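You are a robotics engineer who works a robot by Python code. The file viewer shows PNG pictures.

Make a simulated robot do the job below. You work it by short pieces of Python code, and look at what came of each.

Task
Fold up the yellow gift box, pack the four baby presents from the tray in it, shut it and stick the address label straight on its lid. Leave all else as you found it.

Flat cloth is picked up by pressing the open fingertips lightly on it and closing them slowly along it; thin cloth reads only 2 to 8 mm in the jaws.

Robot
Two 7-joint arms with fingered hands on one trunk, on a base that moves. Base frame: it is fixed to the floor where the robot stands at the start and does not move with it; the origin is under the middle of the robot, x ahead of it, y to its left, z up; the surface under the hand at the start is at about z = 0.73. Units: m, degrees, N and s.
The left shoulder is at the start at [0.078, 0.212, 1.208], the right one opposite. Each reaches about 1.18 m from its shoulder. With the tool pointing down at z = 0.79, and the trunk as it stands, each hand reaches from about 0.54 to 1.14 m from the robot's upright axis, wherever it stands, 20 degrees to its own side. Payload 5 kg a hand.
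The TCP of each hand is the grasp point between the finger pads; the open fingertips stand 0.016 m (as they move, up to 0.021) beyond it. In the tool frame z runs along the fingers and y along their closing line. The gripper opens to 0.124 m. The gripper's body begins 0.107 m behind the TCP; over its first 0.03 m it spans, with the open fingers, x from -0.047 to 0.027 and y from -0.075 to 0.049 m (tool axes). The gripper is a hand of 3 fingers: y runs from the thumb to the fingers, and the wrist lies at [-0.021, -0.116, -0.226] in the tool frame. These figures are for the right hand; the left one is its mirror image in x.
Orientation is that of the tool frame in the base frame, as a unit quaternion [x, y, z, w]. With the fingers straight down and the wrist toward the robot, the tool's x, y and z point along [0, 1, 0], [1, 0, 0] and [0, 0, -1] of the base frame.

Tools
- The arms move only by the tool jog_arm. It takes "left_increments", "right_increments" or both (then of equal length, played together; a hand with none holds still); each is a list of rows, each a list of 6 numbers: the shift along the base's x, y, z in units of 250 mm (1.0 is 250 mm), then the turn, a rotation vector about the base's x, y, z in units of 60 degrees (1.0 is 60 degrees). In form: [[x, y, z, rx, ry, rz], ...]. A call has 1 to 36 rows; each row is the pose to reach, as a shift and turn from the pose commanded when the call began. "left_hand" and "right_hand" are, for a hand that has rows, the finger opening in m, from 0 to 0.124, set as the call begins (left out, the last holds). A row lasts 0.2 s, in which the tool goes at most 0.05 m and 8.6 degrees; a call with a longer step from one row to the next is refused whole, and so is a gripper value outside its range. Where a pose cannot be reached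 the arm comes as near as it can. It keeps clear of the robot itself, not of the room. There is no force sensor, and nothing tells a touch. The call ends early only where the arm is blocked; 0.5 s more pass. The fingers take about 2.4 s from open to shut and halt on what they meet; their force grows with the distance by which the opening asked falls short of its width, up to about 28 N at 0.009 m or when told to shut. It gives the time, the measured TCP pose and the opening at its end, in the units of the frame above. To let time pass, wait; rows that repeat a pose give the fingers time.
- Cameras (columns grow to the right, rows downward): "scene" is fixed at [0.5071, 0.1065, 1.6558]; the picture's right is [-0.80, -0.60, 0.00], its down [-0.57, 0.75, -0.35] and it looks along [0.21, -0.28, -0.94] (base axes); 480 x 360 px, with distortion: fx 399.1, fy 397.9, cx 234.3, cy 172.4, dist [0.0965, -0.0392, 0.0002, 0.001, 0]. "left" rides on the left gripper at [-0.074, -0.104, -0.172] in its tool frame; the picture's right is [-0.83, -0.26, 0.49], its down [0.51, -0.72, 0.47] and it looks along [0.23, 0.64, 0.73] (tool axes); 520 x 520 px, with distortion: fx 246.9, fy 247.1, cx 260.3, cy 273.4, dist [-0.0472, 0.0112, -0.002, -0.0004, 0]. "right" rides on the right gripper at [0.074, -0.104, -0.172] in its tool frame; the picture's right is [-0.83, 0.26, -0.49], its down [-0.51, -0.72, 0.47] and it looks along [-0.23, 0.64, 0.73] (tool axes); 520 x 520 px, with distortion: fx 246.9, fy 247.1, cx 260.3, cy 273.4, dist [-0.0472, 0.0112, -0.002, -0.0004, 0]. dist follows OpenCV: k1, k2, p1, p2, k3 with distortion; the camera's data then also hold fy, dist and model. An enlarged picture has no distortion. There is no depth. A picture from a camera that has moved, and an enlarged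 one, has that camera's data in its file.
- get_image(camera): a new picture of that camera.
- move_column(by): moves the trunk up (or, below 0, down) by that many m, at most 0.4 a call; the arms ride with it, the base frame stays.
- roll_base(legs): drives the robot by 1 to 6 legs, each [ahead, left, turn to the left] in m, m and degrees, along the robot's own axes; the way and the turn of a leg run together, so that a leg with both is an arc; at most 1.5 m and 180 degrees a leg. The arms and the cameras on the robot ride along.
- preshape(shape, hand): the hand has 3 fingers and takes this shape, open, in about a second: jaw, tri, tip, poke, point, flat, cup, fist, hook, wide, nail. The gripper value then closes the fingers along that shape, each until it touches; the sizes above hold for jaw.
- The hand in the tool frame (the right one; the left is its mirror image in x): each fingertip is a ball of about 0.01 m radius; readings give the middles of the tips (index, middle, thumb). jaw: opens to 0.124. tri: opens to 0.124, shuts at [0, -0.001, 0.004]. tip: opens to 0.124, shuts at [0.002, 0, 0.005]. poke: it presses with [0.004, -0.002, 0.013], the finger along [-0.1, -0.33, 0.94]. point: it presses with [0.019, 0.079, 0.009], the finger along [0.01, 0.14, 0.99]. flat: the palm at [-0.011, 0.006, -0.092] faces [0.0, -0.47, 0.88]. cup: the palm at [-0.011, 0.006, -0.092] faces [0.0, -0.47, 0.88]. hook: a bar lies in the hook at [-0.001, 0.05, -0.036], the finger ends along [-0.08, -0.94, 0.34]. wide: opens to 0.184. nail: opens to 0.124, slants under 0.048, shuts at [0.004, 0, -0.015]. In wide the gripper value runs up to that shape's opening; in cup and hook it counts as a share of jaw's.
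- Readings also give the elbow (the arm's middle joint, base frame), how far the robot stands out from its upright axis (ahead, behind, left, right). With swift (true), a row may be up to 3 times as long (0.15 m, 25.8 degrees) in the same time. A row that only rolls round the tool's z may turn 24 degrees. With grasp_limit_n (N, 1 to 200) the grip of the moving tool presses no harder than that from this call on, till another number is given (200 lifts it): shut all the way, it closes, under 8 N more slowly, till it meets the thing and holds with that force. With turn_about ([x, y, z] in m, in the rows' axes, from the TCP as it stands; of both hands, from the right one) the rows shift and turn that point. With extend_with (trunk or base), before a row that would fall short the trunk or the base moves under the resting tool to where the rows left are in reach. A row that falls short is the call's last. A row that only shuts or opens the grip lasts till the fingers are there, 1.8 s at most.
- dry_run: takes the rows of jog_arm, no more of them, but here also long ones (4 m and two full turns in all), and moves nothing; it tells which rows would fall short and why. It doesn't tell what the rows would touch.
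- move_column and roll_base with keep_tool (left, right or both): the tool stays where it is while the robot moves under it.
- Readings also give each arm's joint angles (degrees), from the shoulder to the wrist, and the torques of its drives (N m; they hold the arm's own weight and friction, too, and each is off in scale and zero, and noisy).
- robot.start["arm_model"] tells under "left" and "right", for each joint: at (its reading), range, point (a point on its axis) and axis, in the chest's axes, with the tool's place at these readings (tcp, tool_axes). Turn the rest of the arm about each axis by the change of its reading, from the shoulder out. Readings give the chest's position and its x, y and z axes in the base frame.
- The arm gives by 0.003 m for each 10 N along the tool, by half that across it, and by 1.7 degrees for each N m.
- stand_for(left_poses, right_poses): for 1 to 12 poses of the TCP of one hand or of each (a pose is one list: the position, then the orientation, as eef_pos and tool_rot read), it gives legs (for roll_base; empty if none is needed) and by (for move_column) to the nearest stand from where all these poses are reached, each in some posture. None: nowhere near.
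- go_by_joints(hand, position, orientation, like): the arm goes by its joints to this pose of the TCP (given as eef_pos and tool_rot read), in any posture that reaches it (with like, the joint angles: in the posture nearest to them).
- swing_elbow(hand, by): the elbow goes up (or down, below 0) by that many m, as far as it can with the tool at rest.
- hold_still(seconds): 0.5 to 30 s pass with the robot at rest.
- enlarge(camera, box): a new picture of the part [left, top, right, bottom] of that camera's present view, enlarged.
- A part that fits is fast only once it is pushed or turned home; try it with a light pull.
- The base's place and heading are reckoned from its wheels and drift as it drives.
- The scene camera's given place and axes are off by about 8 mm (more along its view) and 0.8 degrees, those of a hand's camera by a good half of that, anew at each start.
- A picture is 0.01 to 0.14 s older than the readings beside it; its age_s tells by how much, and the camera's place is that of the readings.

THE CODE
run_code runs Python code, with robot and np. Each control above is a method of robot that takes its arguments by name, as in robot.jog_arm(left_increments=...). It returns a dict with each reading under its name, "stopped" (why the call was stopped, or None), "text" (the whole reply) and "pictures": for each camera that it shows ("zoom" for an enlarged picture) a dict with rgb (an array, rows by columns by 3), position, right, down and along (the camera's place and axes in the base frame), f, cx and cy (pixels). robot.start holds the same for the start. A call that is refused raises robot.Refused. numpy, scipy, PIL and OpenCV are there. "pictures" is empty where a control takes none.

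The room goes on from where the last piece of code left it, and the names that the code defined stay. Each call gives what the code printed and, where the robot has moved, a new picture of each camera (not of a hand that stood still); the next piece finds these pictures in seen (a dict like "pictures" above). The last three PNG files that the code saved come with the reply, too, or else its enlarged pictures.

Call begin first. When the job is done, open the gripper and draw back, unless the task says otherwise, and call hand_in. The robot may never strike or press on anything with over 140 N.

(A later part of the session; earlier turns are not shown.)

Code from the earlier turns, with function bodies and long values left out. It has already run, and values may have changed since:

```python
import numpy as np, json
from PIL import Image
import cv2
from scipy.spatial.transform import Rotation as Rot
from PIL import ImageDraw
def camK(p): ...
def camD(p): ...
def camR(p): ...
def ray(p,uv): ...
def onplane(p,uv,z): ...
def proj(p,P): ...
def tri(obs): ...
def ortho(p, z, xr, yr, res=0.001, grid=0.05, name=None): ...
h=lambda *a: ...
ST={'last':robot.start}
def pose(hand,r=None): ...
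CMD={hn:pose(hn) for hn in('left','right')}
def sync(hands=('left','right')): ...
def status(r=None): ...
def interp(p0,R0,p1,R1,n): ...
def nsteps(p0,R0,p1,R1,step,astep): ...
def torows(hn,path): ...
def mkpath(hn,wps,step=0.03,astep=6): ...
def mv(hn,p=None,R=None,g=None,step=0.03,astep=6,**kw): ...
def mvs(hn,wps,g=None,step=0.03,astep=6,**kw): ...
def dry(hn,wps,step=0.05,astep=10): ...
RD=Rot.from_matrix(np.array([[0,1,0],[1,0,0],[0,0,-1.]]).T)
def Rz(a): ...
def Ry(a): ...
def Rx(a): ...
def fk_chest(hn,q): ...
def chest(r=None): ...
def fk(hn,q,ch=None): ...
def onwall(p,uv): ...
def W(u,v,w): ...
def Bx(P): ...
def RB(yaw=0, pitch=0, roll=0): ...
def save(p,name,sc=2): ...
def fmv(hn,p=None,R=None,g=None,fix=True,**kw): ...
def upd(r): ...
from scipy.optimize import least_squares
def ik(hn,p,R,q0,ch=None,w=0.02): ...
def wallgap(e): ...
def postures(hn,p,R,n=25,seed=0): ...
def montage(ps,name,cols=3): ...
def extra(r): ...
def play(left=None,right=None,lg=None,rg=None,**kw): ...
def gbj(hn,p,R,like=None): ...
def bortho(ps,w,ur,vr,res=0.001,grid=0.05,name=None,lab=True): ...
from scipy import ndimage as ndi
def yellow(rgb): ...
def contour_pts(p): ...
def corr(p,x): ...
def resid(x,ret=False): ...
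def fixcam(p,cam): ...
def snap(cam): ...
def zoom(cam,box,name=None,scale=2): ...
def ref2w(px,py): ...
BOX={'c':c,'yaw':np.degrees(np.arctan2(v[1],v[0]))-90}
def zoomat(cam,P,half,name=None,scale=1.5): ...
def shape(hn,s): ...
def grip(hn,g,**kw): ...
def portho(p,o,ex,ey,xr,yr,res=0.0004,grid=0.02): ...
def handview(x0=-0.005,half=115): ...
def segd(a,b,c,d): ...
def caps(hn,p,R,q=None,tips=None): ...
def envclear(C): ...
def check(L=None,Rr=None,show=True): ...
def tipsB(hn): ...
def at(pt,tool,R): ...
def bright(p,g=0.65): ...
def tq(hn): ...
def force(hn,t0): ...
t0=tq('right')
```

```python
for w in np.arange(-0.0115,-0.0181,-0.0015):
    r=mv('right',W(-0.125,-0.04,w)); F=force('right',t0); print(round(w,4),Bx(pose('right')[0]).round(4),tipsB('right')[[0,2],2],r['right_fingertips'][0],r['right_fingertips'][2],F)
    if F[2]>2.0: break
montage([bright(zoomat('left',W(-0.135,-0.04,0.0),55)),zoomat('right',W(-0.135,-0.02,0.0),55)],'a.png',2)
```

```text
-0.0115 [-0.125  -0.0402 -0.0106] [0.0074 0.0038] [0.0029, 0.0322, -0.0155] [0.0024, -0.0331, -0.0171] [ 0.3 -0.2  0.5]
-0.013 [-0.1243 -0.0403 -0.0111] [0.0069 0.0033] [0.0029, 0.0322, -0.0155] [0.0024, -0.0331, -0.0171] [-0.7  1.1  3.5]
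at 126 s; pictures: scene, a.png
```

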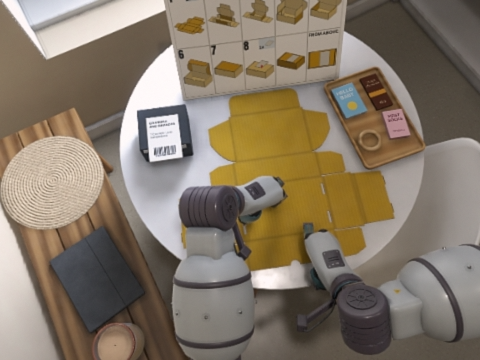

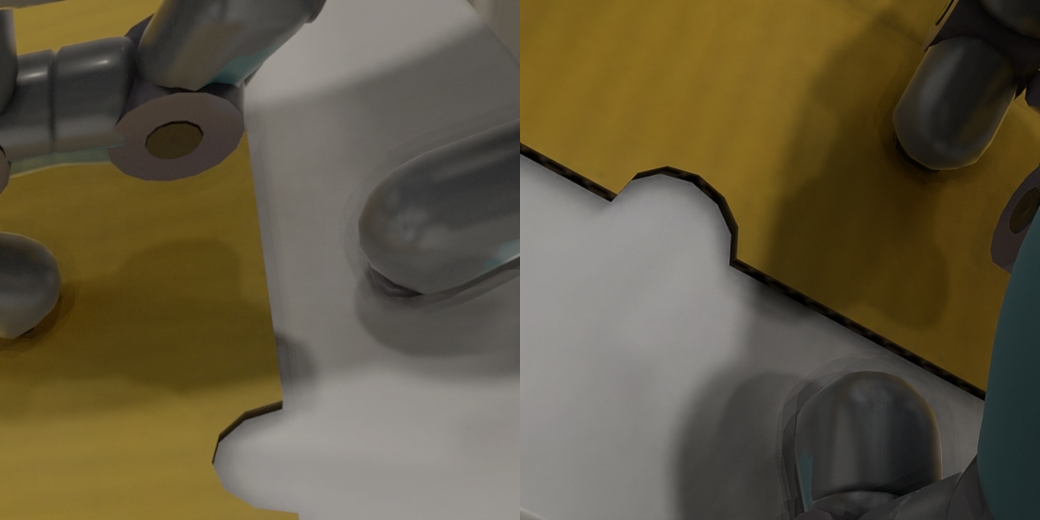

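```python
TH=np.array([0.0024,-0.0331,-0.0171])
R=RB(0,12)
mv('right',at((-0.158,-0.0376,0.0025),TH,R),R,astep=3); print(tipsB('right'),force('right',t0)); t0b=tq('right')
for u in (-0.15,-0.143,-0.136,-0.13):
    mv('right',at((u,-0.0376,0.0025),TH,R),R,step=0.004); print(u,tipsB('right')[2],ST['last']['right_fingertips'][2],force('right',t0b))
montage([bright(zoomat('left',W(-0.125,-0.03,0.0),75)),zoomat('right',W(-0.135,-0.0,0.0),75)],'a.png',2)
```

```text
[[-0.0925 -0.0365  0.0151]
 [-0.136  -0.0524  0.0485]
 [-0.1563 -0.0365  0.0032]] [-0.2  0.   2. ]
-0.15 [-0.1488 -0.0384  0.0031] [0.0027, -0.0327, -0.0165] [ 0.   1.3 -0.8]
-0.143 [-0.1437 -0.0374  0.003 ] [0.0023, -0.0341, -0.0163] [-5.  -0.4  0.2]
-0.136 [-0.1389 -0.0372  0.0026] [0.003, -0.0338, -0.0158] [-7.6 -0.4  0.9]
-0.13 [-0.1301 -0.0379  0.0044] [0.003, -0.0332, -0.0169] [-4.6  0.  -3. ]
at 131 s; pictures: scene, right, a.png
```

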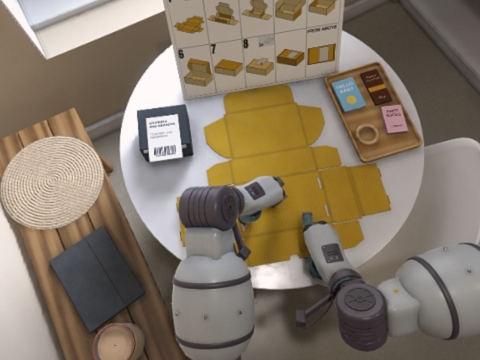

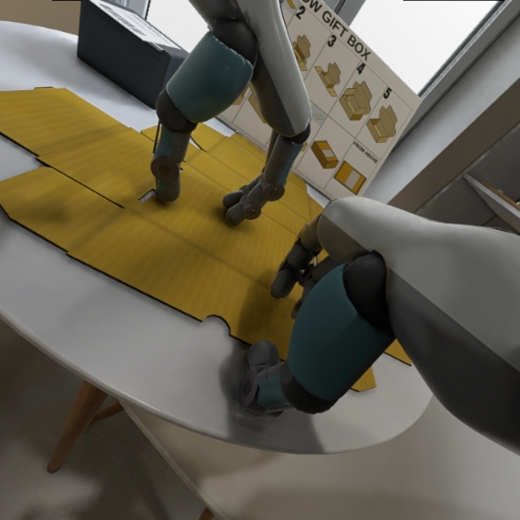

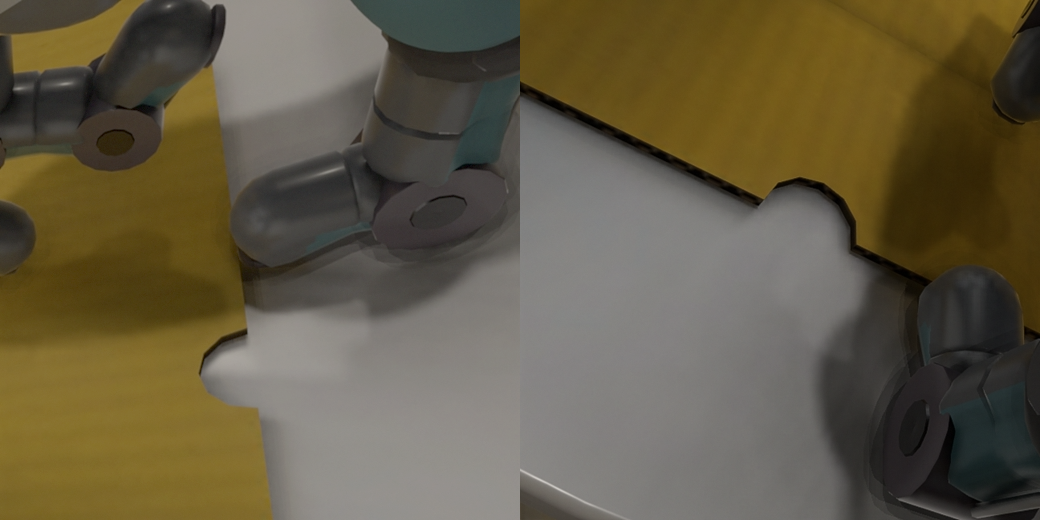

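```python
mv('right',at((-0.1305,-0.0376,0.012),TH,R),R,step=0.003); print(tipsB('right')[2],force('right',t0b))
montage([bright(zoomat('left',W(-0.125,-0.03,0.0),75)),zoomat('right',W(-0.125,-0.0,0.0),75)],'a.png',2)
```

```text
[-0.1295 -0.038   0.012 ] [ 1.1  0.4 -3.2]
at 132 s; pictures: scene, right, a.png
```

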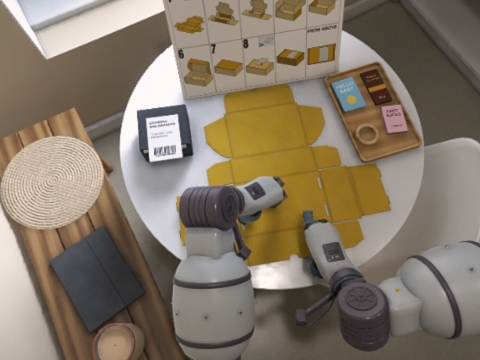

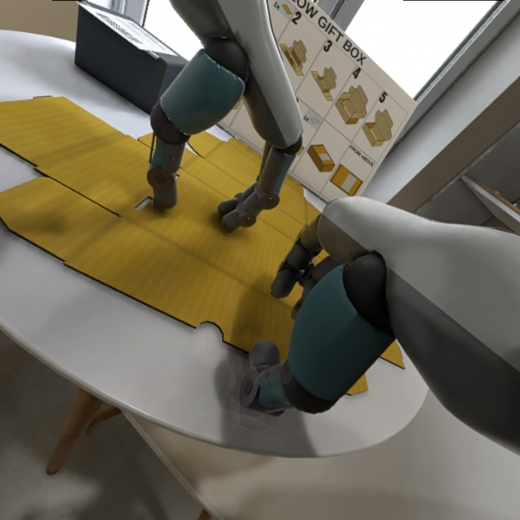

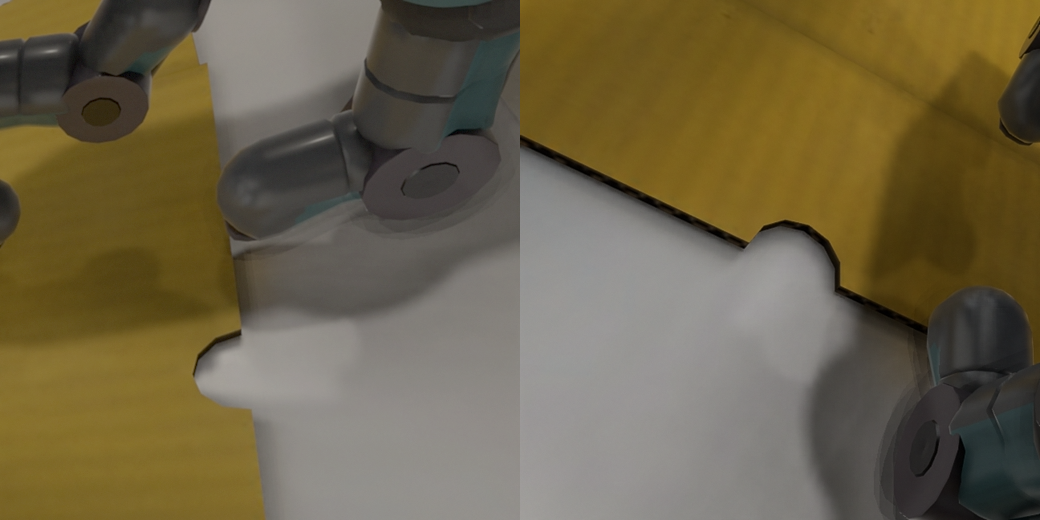

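```python
mv('right',at((-0.15,-0.06,0.03),TH,R),R); fmv('right',W(-0.12,-0.2,0.2),RB(20,0))
TBL=0.7315
B00={'c':np.array([0.5785,-0.1648,TBL]),'yaw':-45.0}   # fixed table frame
BOX={'c':B00['c'].copy(),'yaw':-45.0}
def T2W(u,v,w): return B00['c']+Rz(-45).apply([u,v,w])
def W2T(P): return Rz(45).apply(np.array(P,float)-B00['c'])
def RT(yaw=0,pitch=0,roll=0): return Rz(-45+yaw)*Rx(roll)*Ry(-pitch)*RD
def mir(P,su=1,sv=1): return [(su*a,sv*b) for a,b in P]
ear=[(0.070,0.105),(0.070,0.163),(0.074,0.167),(0.116,0.167),(0.1295,0.142),(0.132,0.105)]
wing=[(0.137,0.0975),(0.139,0.108),(0.144,0.118),(0.152,0.128),(0.163,0.137),(0.177,0.147),(0.192,0.156),(0.237,0.156),(0.256,0.0975)]
inner=[(-0.0635,0.183),(-0.0605,0.249),(-0.047,0.249),(-0.046,0.252),(-0.024,0.252),(-0.023,0.249),(0.023,0.249),(0.024,0.252),(0.046,0.252),(0.047,0.249),(0.0605,0.249),(0.0635,0.183)]
notch=[(-0.134+0.011*np.sin(a),0.011*np.cos(a)) for a in np.linspace(0,np.pi,7)]
tuck=[(0.264,0.0925)]+[(0.305+0.02*np.sin(a),0.0725+0.02*np.cos(a)) for a in np.linspace(0,np.pi/2,5)]; tuck=tuck+mir(tuck,1,-1)[::-1]
rect=lambda u0,u1,v0,v1:[(u0,v0),(u1,v0),(u1,v1),(u0,v1)]
PAN={'base':(None,None,None,rect(-0.067,0.067,-0.108,0.108)),
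 'front':('base',(-0.067,0),(0,1,0),[(-0.067,0.105),(-0.134,0.105)]+notch+[(-0.134,-0.105),(-0.067,-0.105)]),
 'back':('base',(0.067,0),(0,-1,0),rect(0.067,0.135,-0.105,0.105)),
 'lid':('back',(0.135,0),(0,-1,0),rect(0.135,0.264,-0.0975,0.0975)),
 'tuck':('lid',(0.264,0),(0,-1,0),tuck)}
for sn,sv in(('L',1),('R',-1)):
    PAN['fe'+sn]=('front',(0,sv*0.105),(sv,0,0),mir(ear,-1,sv)); PAN['be'+sn]=('back',(0,sv*0.105),(sv,0,0),mir(ear,1,sv))
    PAN['wing'+sn]=('lid',(0,sv*0.0975),(sv,0,0),mir(wing,1,sv))
    PAN['side'+sn]=('base',(0,sv*0.108),(sv,0,0),rect(-0.0675,0.0675,sv*0.108,sv*0.177))
    PAN['strip'+sn]=('side'+sn,(0,sv*0.177),(sv,0,0),rect(-0.0635,0.0635,sv*0.177,sv*0.183))
    PAN['in'+sn]=('strip'+sn,(0,sv*0.183),(sv,0,0),mir(inner,1,sv))
SLOTS=[rect(su*0.0215,su*0.0485,sv*0.0992,sv*0.104) for su in(1,-1) for sv in(1,-1)]
ANG={k:0.0 for k in PAN if k!='base'}
def panT(k,ang):
    par,h,ax,_=PAN[k]
    if par is None: return np.eye(3),np.array([0,0,0.002])
    Rp,tp=panT(par,ang); Rk=Rot.from_rotvec(np.array(ax,float)*np.radians(ang[k])).as_matrix(); h=np.array([h[0],h[1],0.])
    return Rp@Rk,tp+Rp@(h-Rk@h)
def ppts(k,P=None,ang=None,box=None,world=True):
    ang=ang or ANG; box=box or BOX; P=np.array(PAN[k][3] if P is None else P,float)
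    if P.shape[1]==2: P=np.c_[P,np.zeros(len(P))]
    Rk,tk=panT(k,ang); Q=P@Rk.T+tk
    return box['c']+Rz(box['yaw']).apply(Q) if world else Q
def overlay(p,name=None,ang=None,box=None,sc=2,only=None,gam=1.0):
    im=Image.fromarray((255*(p['rgb']/255.)**gam).astype(np.uint8)); im=im.resize((int(im.width*sc),int(im.height*sc)),Image.LANCZOS); D=ImageDraw.Draw(im,'RGBA')
    for k,P in [(k,PAN[k][3]) for k in PAN if only is None or k in only]+[('base',s_) for s_ in SLOTS]:
        Q=ppts(k,P,ang,box); Q=np.vstack([Q,Q[:1]]); Q=np.vstack([np.linspace(a,b,5) for a,b in zip(Q[:-1],Q[1:])])
        uv=(proj(p,Q)+0.5)*sc-0.5
        if (uv>-5000).all(): D.line([tuple(a) for a in uv],fill=(255,0,0,200) if k!='base' else (0,80,255,220),width=1)
    if name: im.save(name)
    return im
def edgepts(p,up=2):
    rgb=cv2.resize(p['rgb'],None,fx=up,fy=up,interpolation=cv2.INTER_CUBIC).astype(np.float32)
    d=rgb[...,1]-rgb[...,2]; y=yellow(rgb)
    core=ndi.binary_opening((y>0.42)&(d>12)&(rgb[...,1]>0.68*rgb[...,0]),iterations=2)
    lv=cv2.GaussianBlur(d*core,(0,0),4*up)/np.maximum(cv2.GaussianBlur(core.astype(np.float32),(0,0),4*up),1e-3)
    mm=(d>0.5*lv)&(ndi.distance_transform_edt(~core)<4*up)
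    sd=(ndi.distance_transform_edt(~mm)-ndi.distance_transform_edt(mm))/up
    return sd.astype(np.float32),up
def fitflat(ps,pans,w=None):
    # pose of the blank from the outer edges of the named panels and the slots
    pts=[]
    for k,P in [(k,PAN[k][3]) for k in pans]+[('base',s_) for s_ in SLOTS]:
        P=np.array(P+[P[0]])
        for a,b in zip(P[:-1],P[1:]):
            n=max(1,int(np.linalg.norm(b-a)/0.004))
            for t in (np.arange(n)+0.5)/n:
                q=a+(b-a)*t; nn=np.array([-(b-a)[1],(b-a)[0]]); nn/=np.linalg.norm(nn)
                ins=[any(cv2.pointPolygonTest((np.array(PAN[j][3])*1000).astype(np.float32),tuple((q+sg*nn*0.005)*1000),False)>=0 for j in PAN) for sg in(1,-1)]
                if k=='base' or not all(ins): pts.append(ppts(k,[q],world=False)[0])
    pts=np.array(pts); S=[edgepts(p) for p in ps]
    def f(x):
        Q=np.array([x[0],x[1],TBL])+Rz(np.degrees(x[2]/0.15)).apply(pts); o=[]
        for p,(sd,up) in zip(ps,S):
            uv=(proj(p,Q)+0.5)*up-0.5; dist=np.linalg.norm(Q-p['position'],axis=1)
            o.append(ndi.map_coordinates(sd,[uv[:,1],uv[:,0]],order=1,mode='constant',cval=50)*dist/p['f'])
        return np.concatenate(o)
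    x=np.r_[BOX['c'][:2],np.radians(BOX['yaw'])*0.15]
    for fs in(0.008,0.003,0.001): x=least_squares(f,x,loss='cauchy',f_scale=fs,x_scale=0.002,diff_step=1e-4).x
    BOX['c']=np.array([x[0],x[1],TBL]); BOX['yaw']=float(np.degrees(x[2]/0.15)); r=np.abs(f(x))
    print('box in table frame',W2T(BOX['c']).round(4),round(BOX['yaw']+45,2),'inliers',(r<0.0015).mean().round(2))
BOX['yaw']=-42
p1=snap('scene'); fitflat([p1],[k for k in PAN if k!='base']); overlay(p1,'a.png')
```

```text
box in table frame [0.0152 0.0041 0.    ] 1.49 inliers 0.51
at 136 s; pictures: scene, right, left, a.png
```

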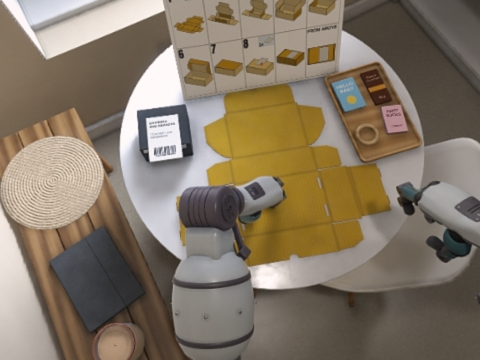

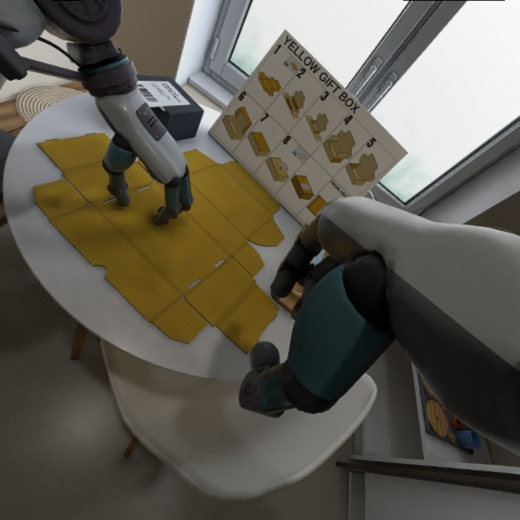

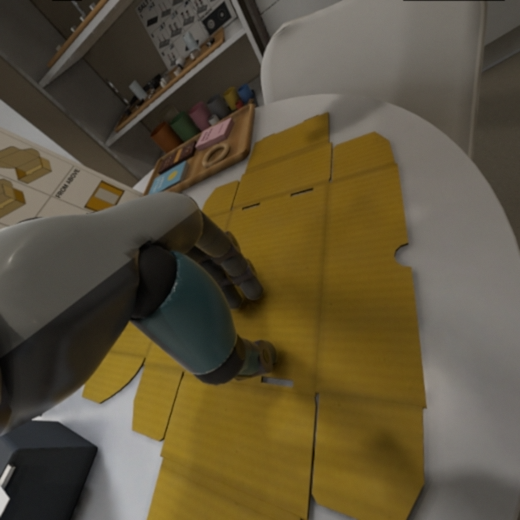

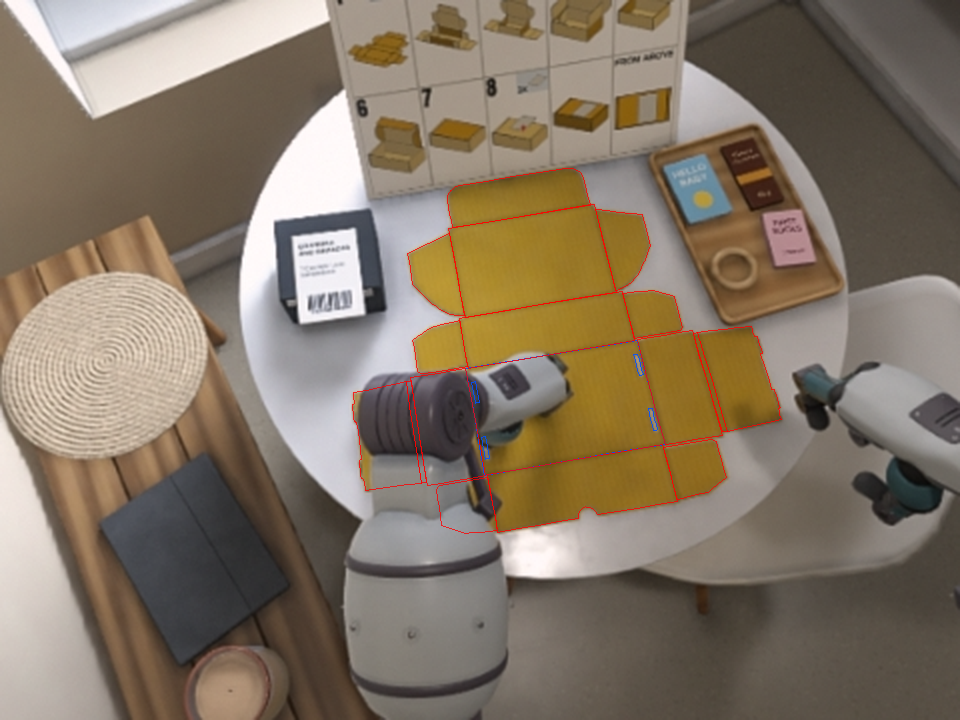

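```python
def press(hn,Fz=6,step=0.0015,maxd=0.015,quiet=False):
    t0=tq(hn); p,R=CMD[hn]; z0=p[2]; Fs=[]
    for k in range(int(maxd/step)):
        p=p-[0,0,step]; mv(hn,p,R); F=force(hn,t0); lag=pose(hn)[0][2]-p[2]; Fs.append((round(p[2]-TBL,4),round(lag,4),F[2]))
        if F[2]>=Fz or lag>0.0045: break
    if not quiet: print('press',hn,[tuple(map(float,a)) for a in Fs[-4:]],'tips w',(tipsB(hn)[:,2]).round(4))
    return t0
mv('left',CMD['left'][0]+[0,0,0.02]); 
fmv('left',W(0.0,0.01,0.035),RB(-60),g=0.11); mv('left',W(0.0,0.01,0.022),step=0.005); print(tipsB('left'))
t0=press('left',8)
p,R=CMD['left']
mv('left',p+Rz(-45).apply([-0.04,-0.002,0]),Rz(-0.7)*R,step=0.008); print(force('left',t0))
p1=snap('scene'); BOX['c']=BOX['c']+Rz(-45).apply([-0.035,0,0]); fitflat([p1],[k for k in PAN if k!='base']); overlay(p1,'a.png')
```

```text
[[ 0.0251 -0.052   0.0204]
 [ 0.0459 -0.0394  0.02  ]
 [-0.0327  0.0658  0.0215]]
press left [(0.016, 0.0033, 1.6), (0.0145, 0.0026, 1.9), (0.013, 0.0035, 5.9), (0.0115, 0.0046, 7.4)] tips w [0.0122 0.0115 0.0116]
[ 3.3 -1.4  8.4]
box in table frame [0.0146 0.0037 0.    ] 1.43 inliers 0.58
at 145 s; pictures: scene, left, a.png
```

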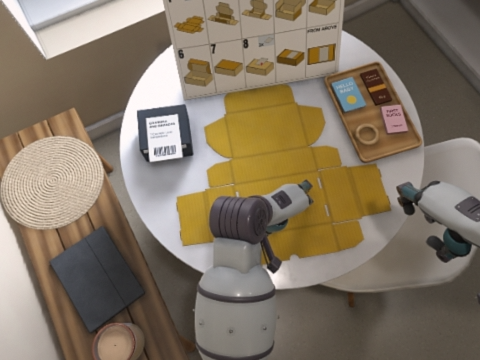

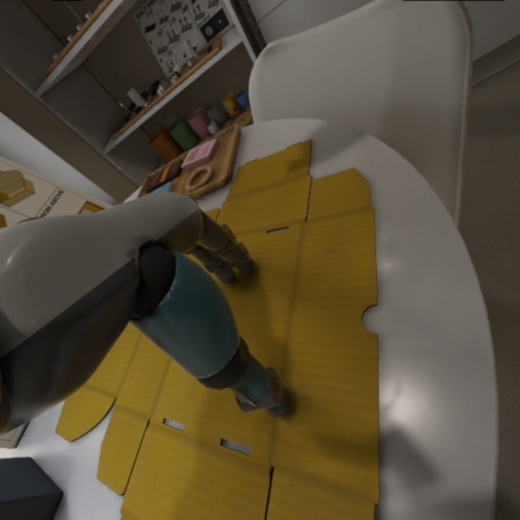

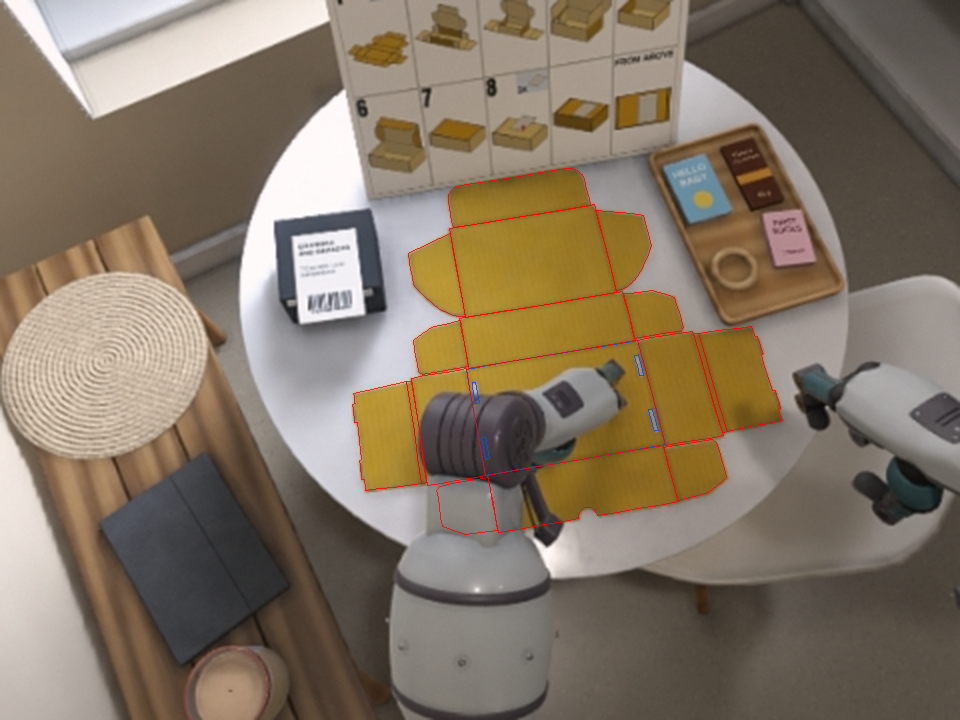

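```python
mv('left',CMD['left'][0]+[0,0,0.03]); shape('left','wide'); grip('left',0.184)
fmv('left',W(0.0,0.0,0.02),RB(-62)); print(tipsB('left'))
tw=tipsB('left')[:,2]; mv('left',CMD['left'][0]-[0,0,tw.min()-0.017],step=0.005); print(tipsB('left'))
t0=press('left',7)
p,R=CMD['left']
mv('left',p+Rz(-45).apply([-0.03,-0.002,0]),Rz(-0.7)*R,step=0.006); print(force('left',t0),tipsB('left'))
p1=snap('scene'); BOX['c']=BOX['c']+Rz(-45).apply([-0.015,0,0]); fitflat([p1],[k for k in PAN if k!='base']); overlay(p1,'a.png')
```

```text
wide [[-0.0097, 0.101, -0.019], [0.0159, 0.0997, -0.0171], [-0.0002, -0.1011, -0.018]] 0.1774 None
gap 0.1841 [[-0.0097, 0.101, -0.019], [0.0159, 0.1014, -0.0183], [0.0, -0.1033, -0.0201]]
[[ 0.0403 -0.0923  0.0394]
 [ 0.0623 -0.0804  0.0378]
 [-0.0477  0.093   0.0393]]
[[ 0.0402 -0.0936  0.0174]
 [ 0.0622 -0.0817  0.0158]
 [-0.0478  0.0917  0.0173]]
press left [(-0.0083, 0.0005, 3.6), (-0.0098, 0.0015, 4.5), (-0.0113, 0.0027, 6.9), (-0.0128, 0.004, 11.4)] tips w [0.0124 0.0114 0.0097]
[ 3.2  0.8 12.8] [[ 0.0106 -0.0931  0.0114]
 [ 0.0332 -0.0819  0.0104]
 [-0.0767  0.0919  0.0091]]
box in table frame [0.0067 0.0028 0.    ] 1.78 inliers 0.63
at 156 s; pictures: scene, left, a.png
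```

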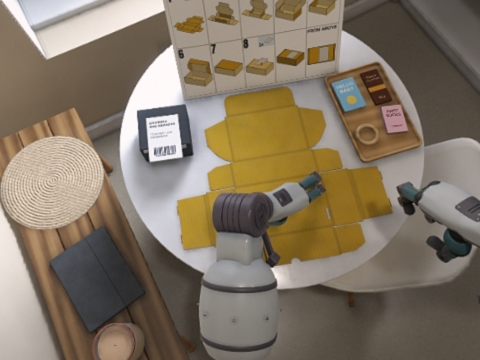

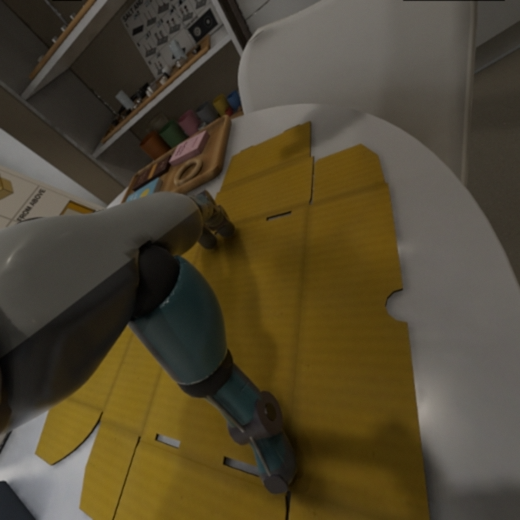

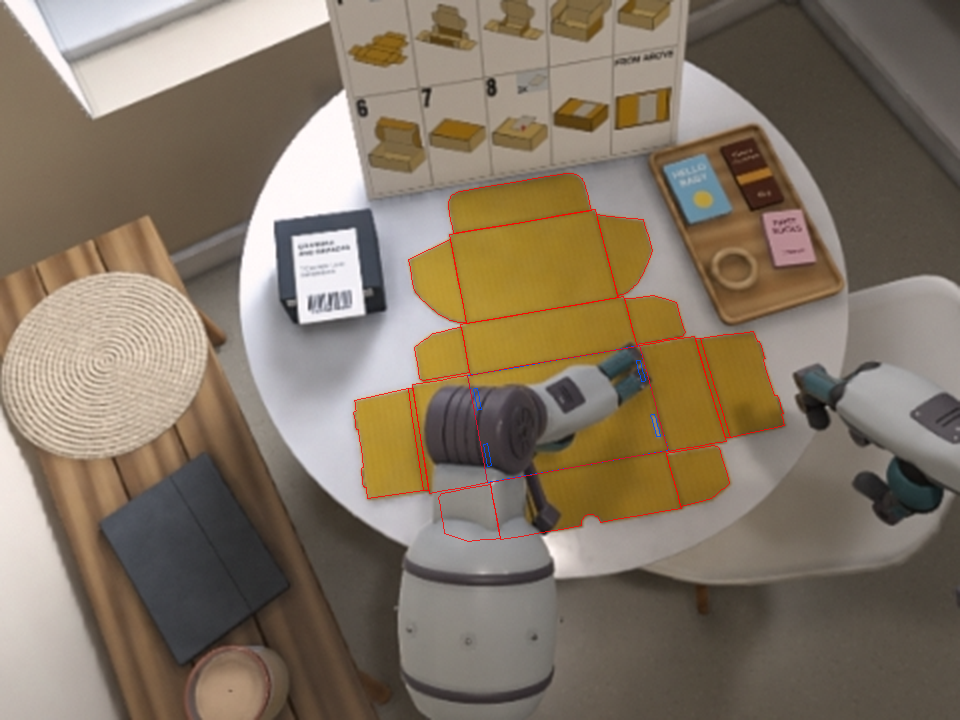

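```python
mv('left',CMD['left'][0]+[0,0,0.05]); shape('left','poke'); shape('right','poke'); upd(robot.hold_still(seconds=1))
def tip(hn,i=0): return np.array(ST['last'][hn+'_fingertips'][i])
print(tip('left'),tip('right'))
RL,RR=RT(-20),RT(20)
pl=at((0.268,0.125,0.05),tip('left'),RL); pr=at((0.268,-0.125,0.05),tip('right'),RR)
check((pl,RL),(pr,RR))
def mv2(L,Rr,step=0.03,astep=6,lg=None,rg=None,**kw):
    n=max(nsteps(*CMD['left'],np.array(L[0]),L[1],step,astep),nsteps(*CMD['right'],np.array(Rr[0]),Rr[1],step,astep))
    return play(left=interp(*CMD['left'],np.array(L[0]),L[1],n),right=interp(*CMD['right'],np.array(Rr[0]),Rr[1],n),lg=lg,rg=rg,**kw)
fmv('left',pl+[0,0,0.04],RL); fmv('right',pr+[0,0,0.08],RR); fmv('right',pr,RR); fmv('left',pl,RL); status(); print(tipsB('left')[0],tipsB('right')[0])
```

```text
poke [[-0.0029, 0.0084, 0.0063], [0.013, -0.0036, -0.0505], [-0.0137, -0.0017, -0.047]] 0.0 None
poke [[0.0031, 0.0063, 0.0049], [-0.0135, -0.0042, -0.0512], [0.014, -0.0002, -0.0474]] 0.0001 None
[-0.0038  0.0025  0.0041] [0.0045 0.0015 0.0039]
left q=[100.   9. -25.  19.  48. -55. -38.] e=0.0078 elb=[0.45 0.07 1.12] | left env 0.038 ('middle', 'dispenser') | right q=[102.  12. -77.  44.  55. -50.  28.] e=0.0000 elb=[ 0.14 -0.35  1.07] | right env 0.051 ('index', 'board') | hands 0.141 ('cam', 'cam')
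NOTE {'left hand out of reach, approached as far as the arm can': 'row 1 (row 1: the arm is stretched; short by 0.018 m and 0.0 degrees)'}
STOPPED: None
Traceback (most recent call last):
  File "code32", line 11, in <module>
    fmv('left',pl+[0,0,0.04],RL); fmv('right',pr+[0,0,0.08],RR); fmv('right',pr,RR); fmv('left',pl,RL); status(); print(tipsB('left')[0],tipsB('right')[0])
                                                                                     ~~~^^^^^^^^^^^^^^
  File "code12", line 16, in fmv
    sync([hn]); r=mv(hn,p,R,g,**kw)
                  ~~^^^^^^^^^^^^^^^
  File "code6", line 60, in mv
    return play(**{hn:path,hn[0]+'g':g},**kw)
  File "code16", line 27, in play
    print('STOPPED:',r['stopped']); sync([hn for hn in P if P[hn] is not None]); raise RuntimeError('stopped or short')
                                                                                 ^^^^^^^^^^^^^^^^^^^^^^^^^^^^^^^^^^^^^^
RuntimeError: stopped or short
at 172 s; pictures: scene, right, left
```

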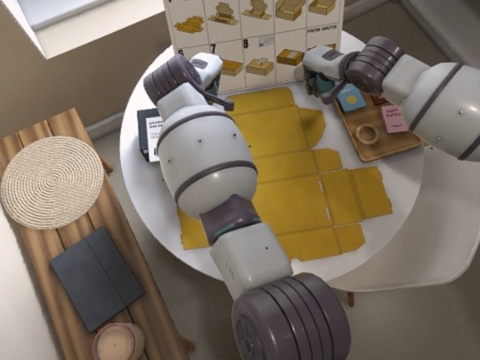

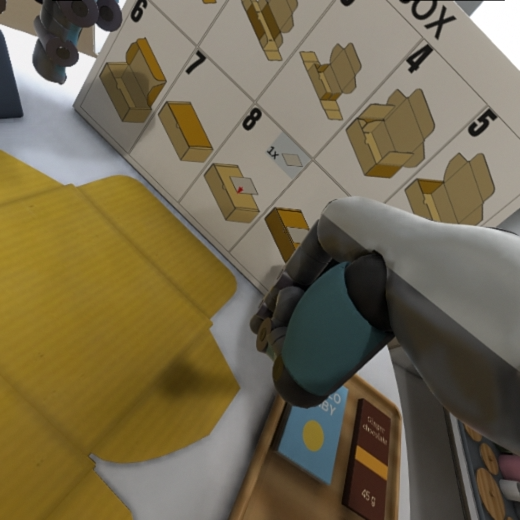

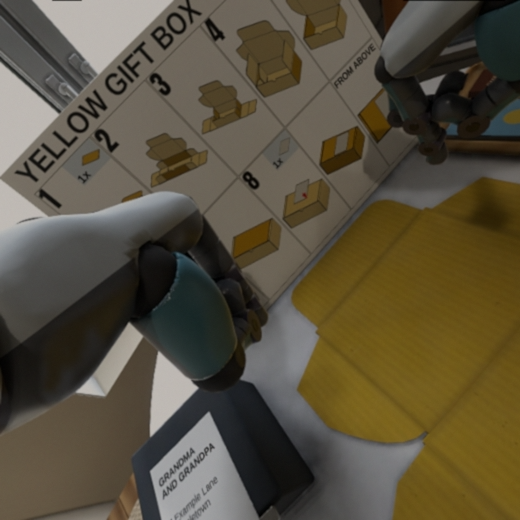

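```python
RL,RR=RT(-5,22),RT(15,22)
def atT(pt,tool,R): return T2W(*pt)-R.apply(tool)
def tipsT(hn):
    p,R=pose(hn); return np.array([W2T(p+R.apply(t)) for t in ST['last'][hn+'_fingertips']])
print(ppts('wingL',[(0.247,0.125)]),W2T(ppts('wingL',[(0.247,0.125)])[0]),W2T(ppts('wingR',[(0.247,-0.125)])[0]))
check((atT((0.272,0.13,0.01),tip('left'),RL),RL),(atT((0.275,-0.118,0.01),tip('right'),RR),RR))
fmv('left',atT((0.255,0.13,0.09),tip('left'),RL),RL); fmv('right',atT((0.275,-0.118,0.05),tip('right'),RR),RR)
fmv('left',atT((0.272,0.13,0.02),tip('left'),RL),RL,step=0.015); fmv('right',atT((0.275,-0.118,0.02),tip('right'),RR),RR,step=0.015); status()
print(tipsT('left')[0],tipsT('right')[0])
```

```text
[[ 0.8508 -0.2456  0.7335]] [0.2497 0.1354 0.002 ] [ 0.2575 -0.1145  0.002 ]
left q=[ 77.  12. -15.  49.  36. -37. -19.] e=0.0000 elb=[0.4  0.17 0.91] | left env 0.034 ('middle', 'dispenser') | right q=[ 93.  20. -77.  62.  14. -40.  65.] e=0.0000 elb=[ 0.07 -0.38  1.  ] | right env 0.033 ('index', 'board') | hands 0.116 ('cam', 'cam')
left [ 0.8612 -0.2588  0.7537] err [-0.002   0.001  -0.0007] aerr [-0.2 -0.   0. ] gap 0.0 q [77.2, 12.7, -17.1, 50.8, 35.6, -37.5, -16.7] elb [0.4048 0.1739 0.9096] wallgap 0.482
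right [ 0.6857 -0.4451  0.7551] err [0.0009 0.0001 0.0005] aerr [-0.  -0.1 -0.1] gap 0.0001 q [93.0, 19.9, -77.1, 62.3, 14.3, -40.5, 65.0] elb [ 0.0746 -0.3845  1.0011] wallgap 1.127
t 180.3 stopped None
[0.2699 0.1293 0.0194] [ 0.2756 -0.1173  0.0206]
at 180 s; pictures: scene, right, left
```

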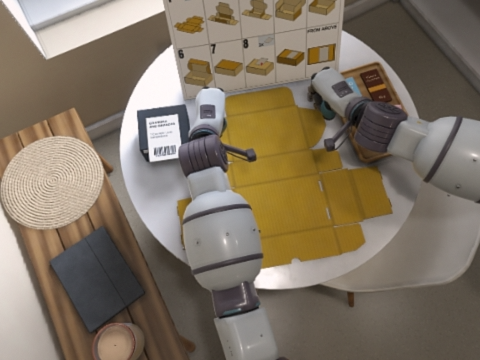

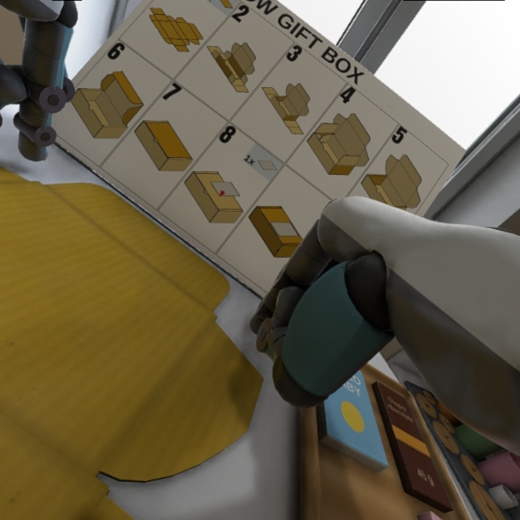

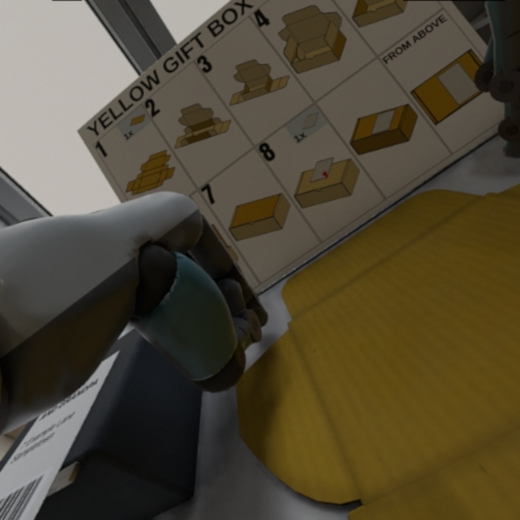

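```python
mv2((CMD['left'][0]-[0,0,0.006],RL),(CMD['right'][0]-[0,0,0.007],RR),step=0.003)
tl=press('left',1.8); tr=press('right',1.8)
def dT(u,v,w): return Rz(-45).apply([u,v,w])
mv2((CMD['left'][0]+dT(-0.05,-0.003,0),RL),(CMD['right'][0]+dT(-0.053,-0.003,0),RR),step=0.008)
print(tipsT('left')[0],tipsT('right')[0],force('left',tl),force('right',tr))
p1=snap('scene'); BOX['c']=BOX['c']+dT(-0.03,0,0); fitflat([p1],[k for k in PAN if k!='base']); overlay(p1,'a.png')
```

```text
press left [(0.0124, -0.0004, -1.0), (0.0109, 0.0004, -0.3), (0.0094, 0.0018, -0.6), (0.0079, 0.003, 1.8)] tips w [0.0081 0.0621 0.0554]
press right [(0.0116, 0.0011, -2.0), (0.0101, 0.0008, -2.0), (0.0086, 0.0016, -1.8), (0.0071, 0.003, 2.4)] tips w [0.007  0.0611 0.0554]
[0.2188 0.1247 0.0065] [ 0.2238 -0.1215  0.0067] [ 2.1 -1.9  2.8] [6.1 1.9 3. ]
box in table frame [-0.0334 -0.0046  0.    ] 2.85 inliers 0.4
at 190 s; pictures: scene, right, left, a.png
```

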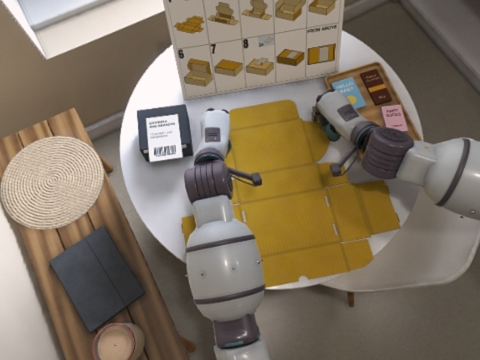

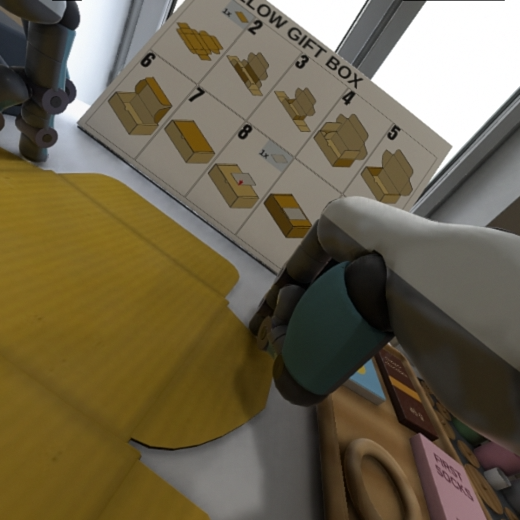

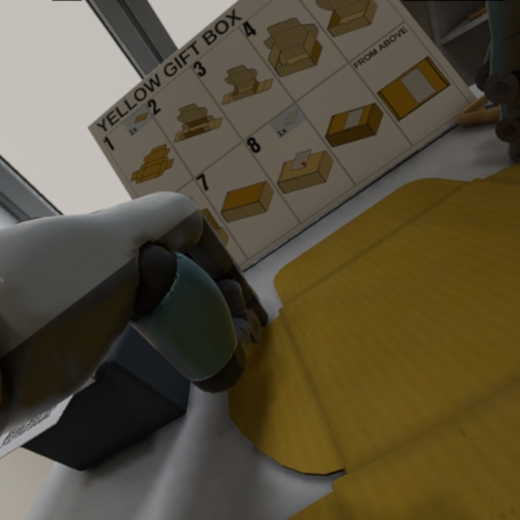

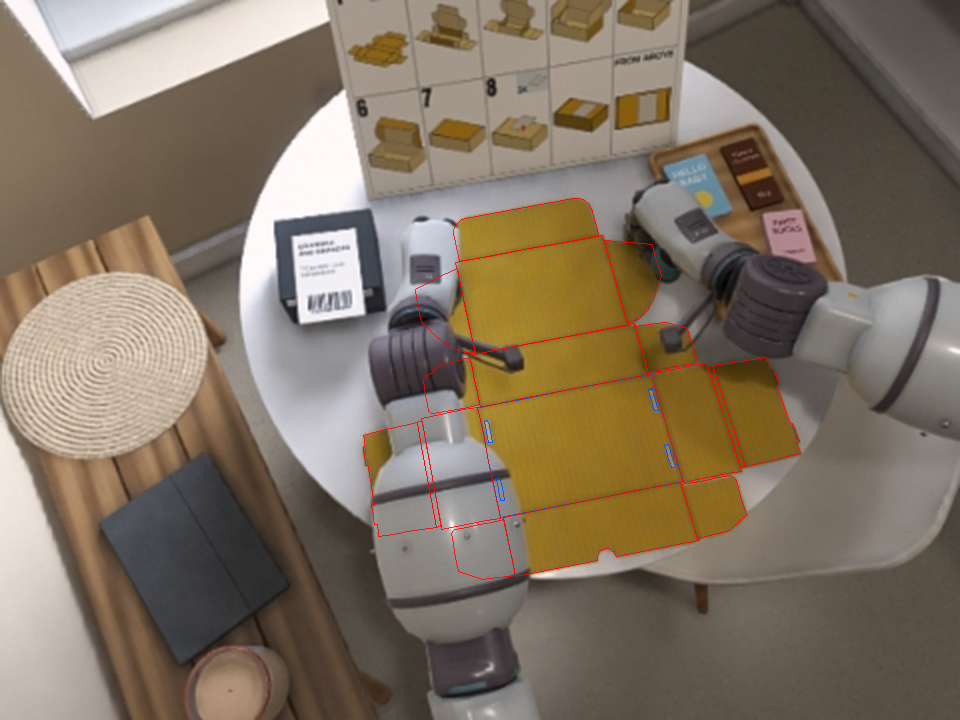

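```python
mv2((CMD['left'][0]+dT(-0.041,-0.004,0.0005),RL),(CMD['right'][0]+dT(-0.052,-0.004,0.0005),RR),step=0.008)
mv2((CMD['left'][0]+dT(0.006,0,0.01),RL),(CMD['right'][0]+dT(0.006,0,0.01),RR),step=0.008)
mv2((CMD['left'][0]+dT(0.0,0,0.08),RL),(CMD['right'][0]+dT(0.0,0,0.08),RR))
mv2((T2W(-0.03,0.22,0.17),RT(-10,10)),(T2W(-0.05,-0.22,0.18),RT(20,10))); status()
p1=snap('scene'); BOX['c']=BOX['c']+dT(-0.045,0,0); fitflat([p1,snap('left'),snap('right')],[k for k in PAN if k!='base']); overlay(p1,'a.png')
```

```text
left [0.7087 0.0112 0.9014] err [-0.0042 -0.0008 -0.0001] aerr [ 0.  -0.4  0.6] gap 0.0 q [55.6, 36.6, -4.7, 105.1, 46.8, -77.2, -3.8] elb [0.3738 0.4229 0.8773] wallgap 0.27
right [ 0.3863 -0.2866  0.9125] err [-0.0013 -0.0016  0.001 ] aerr [-0.1 -0.4  0.2] gap 0.0001 q [93.7, 47.7, -72.6, 125.9, 31.8, -77.2, 66.2] elb [-0.1213 -0.4954  1.0613] wallgap 1.31
t 196.3 stopped None
box in table frame [-0.0853  0.0162  0.    ] -3.07 inliers 0.39
at 196 s; pictures: scene, right, left, a.png
```

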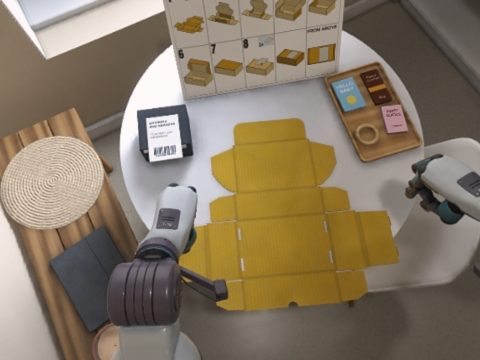

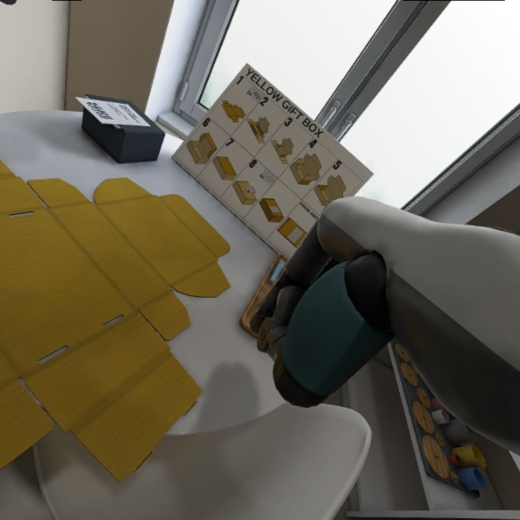

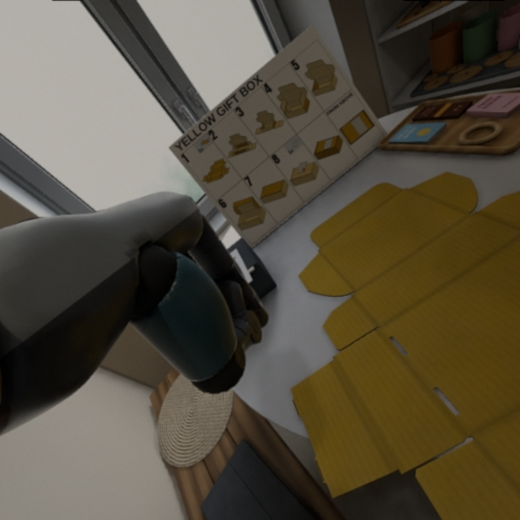

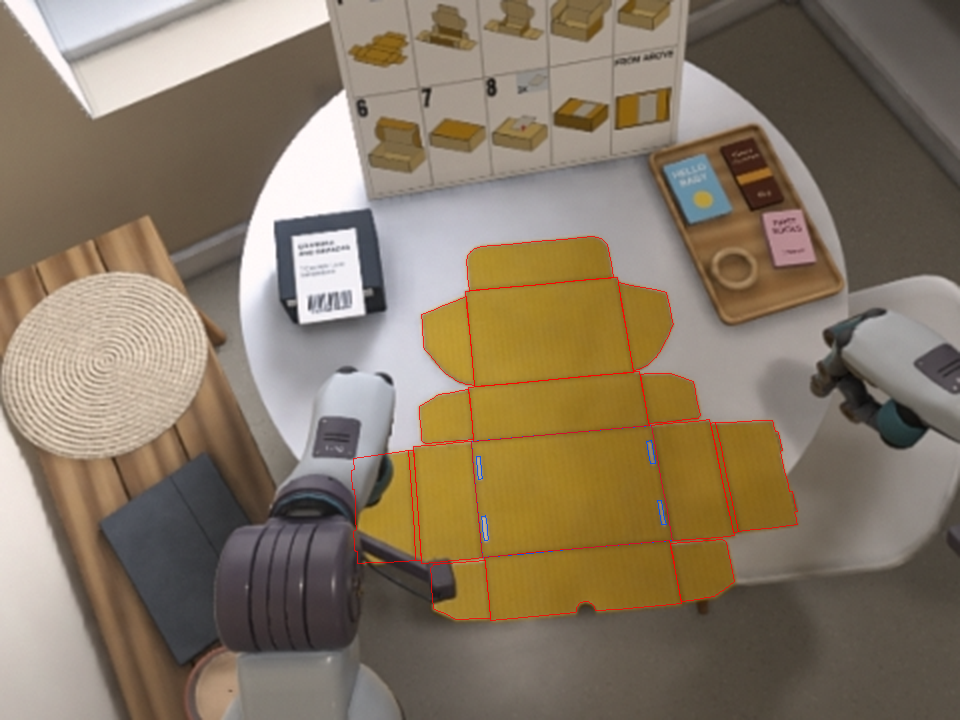

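```python
shape('left','jaw'); shape('right','nail'); play(lg=0.04,rg=0.044); upd(robot.hold_still(seconds=0.5)); TH=tip('right',2); print(TH)
def arc_front(phi,s=0.055,v=-0.06,off=0.0115):
    a=np.radians(phi); return np.array([-0.067-s*np.cos(a)-off*np.sin(a),v,0.001+s*np.sin(a)-off*np.cos(a)])
RH=RB(-75); RF=RB(15,25)
for phi in(0,60,120): check((W(0.025,0.06,0.016),RH),(at(arc_front(phi),TH,RF),RF))
fmv('left',W(0.025,0.06,0.07),RH); fmv('left',W(0.025,0.06,0.021),RH,step=0.015); tl=press('left',6)
fmv('right',at((-0.16,-0.07,0.07),TH,RF),RF); fmv('right',at((-0.155,-0.065,-0.014),TH,RF),RF,step=0.015); status(); print(tipsB('right'))
```

```text
jaw [[-0.0075, 0.069, 0.005], [0.0151, 0.0629, 0.0043], [-0.0015, -0.0679, 0.0027]] 0.1137 None
nail [[0.0002, 0.0642, 0.0051], [-0.0122, -0.0041, -0.0571], [-0.0004, -0.0679, 0.003]] 0.1116 None
[ 0.0024 -0.0327 -0.0171]
left q=[ 65.  32. -26.  85.  76. -90. -64.] e=0.0000 elb=[0.4  0.35 0.88] | left env 0.089 ('palm', 'table') | right q=[ 76.  20. -91. 114. -16. -93.  89.] e=0.0000 elb=[ 0.   -0.34  0.88] | right env 0.040 ('fore', 'chair') | hands 0.083 ('index', 'index')
left q=[ 65.  32. -26.  85.  76. -90. -64.] e=0.0000 elb=[0.4  0.35 0.88] | left env 0.089 ('palm', 'table') | right q=[ 80.  21. -89. 118. -11. -95.  87.] e=0.0000 elb=[ 0.02 -0.35  0.91] | right env 0.057 ('fore', 'chair') | hands 0.065 ('index', 'index')
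left q=[ 65.  32. -26.  85.  76. -90. -64.] e=0.0000 elb=[0.4  0.35 0.88] | left env 0.089 ('palm', 'table') | right q=[ 82.  22. -86. 114.  -8. -90.  85.] e=0.0000 elb=[ 0.02 -0.37  0.93] | right env 0.056 ('fore', 'chair') | hands 0.032 ('index', 'index')
press left [(0.0195, -0.0002, 0.4), (0.018, 0.0005, 2.7), (0.0165, 0.0019, 5.0), (0.015, 0.0033, 8.6)] tips w [0.0136 0.0127 0.0138]
left [ 0.5912 -0.0687  0.7499] err [0.0003 0.0028 0.0034] aerr [0.4 0.2 0.1] gap 0.0387 q [64.6, 31.3, -25.0, 84.7, 75.0, -90.9, -63.8] elb [0.4009 0.349  0.8822] wallgap 0.325
right [ 0.4082 -0.043   0.7171] err [0.001  0.0003 0.0013] aerr [-0.1 -0.6  0.5] gap 0.0463 q [77.2, 19.6, -96.1, 116.6, -17.2, -96.3, 92.6] elb [ 0.0103 -0.3367  0.8882] wallgap 1.111
t 213.4 stopped None
[[-0.0953 -0.0481  0.0145]
 [-0.1404 -0.0766  0.0343]
 [-0.1545 -0.0644 -0.0131]]
at 213 s; pictures: scene, right, left
```

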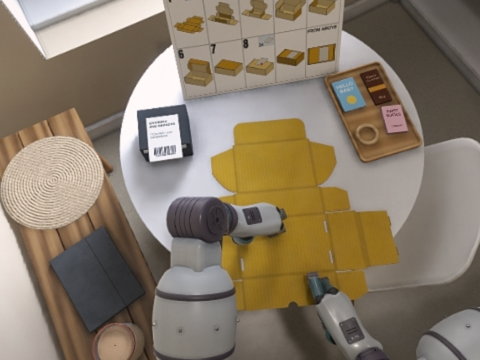

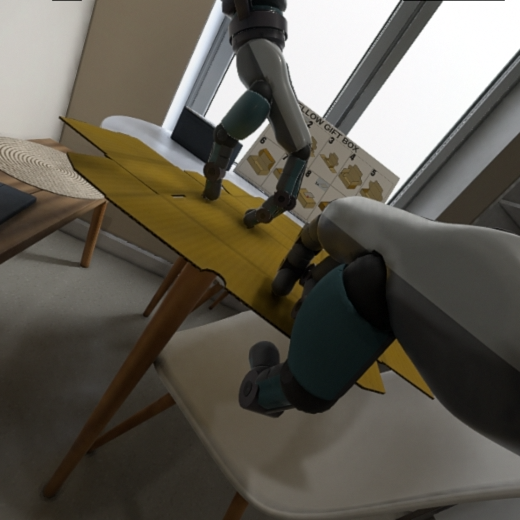

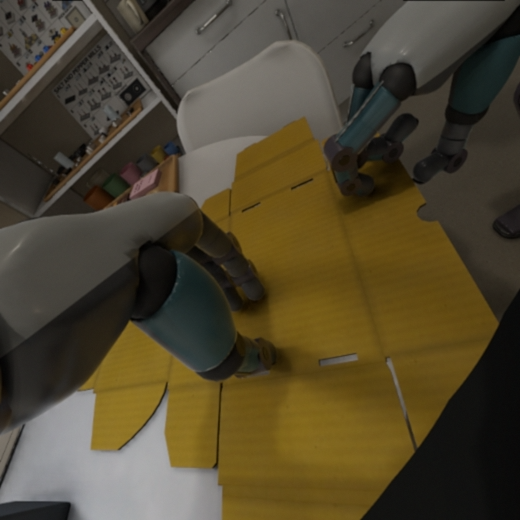

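```python
tr=tq('right')
mv('right',at(arc_front(0,0.057),TH,RF),RF,step=0.008); print(force('right',tr))
play(right=[(at(arc_front(a,0.057-0.007*a/50),TH,RF),RF) for a in np.arange(5,51,5)]); print(force('right',tr),tipsB('right')[2])
ANG['front']=50; overlay(snap('left'),'a.png',gam=0.7)
```

```text
[-4.1 -3.8 -4.8]
[ -7.   -5.7 -12.6] [-0.1097 -0.0586  0.024 ]
at 217 s; pictures: scene, right, left, a.png
```

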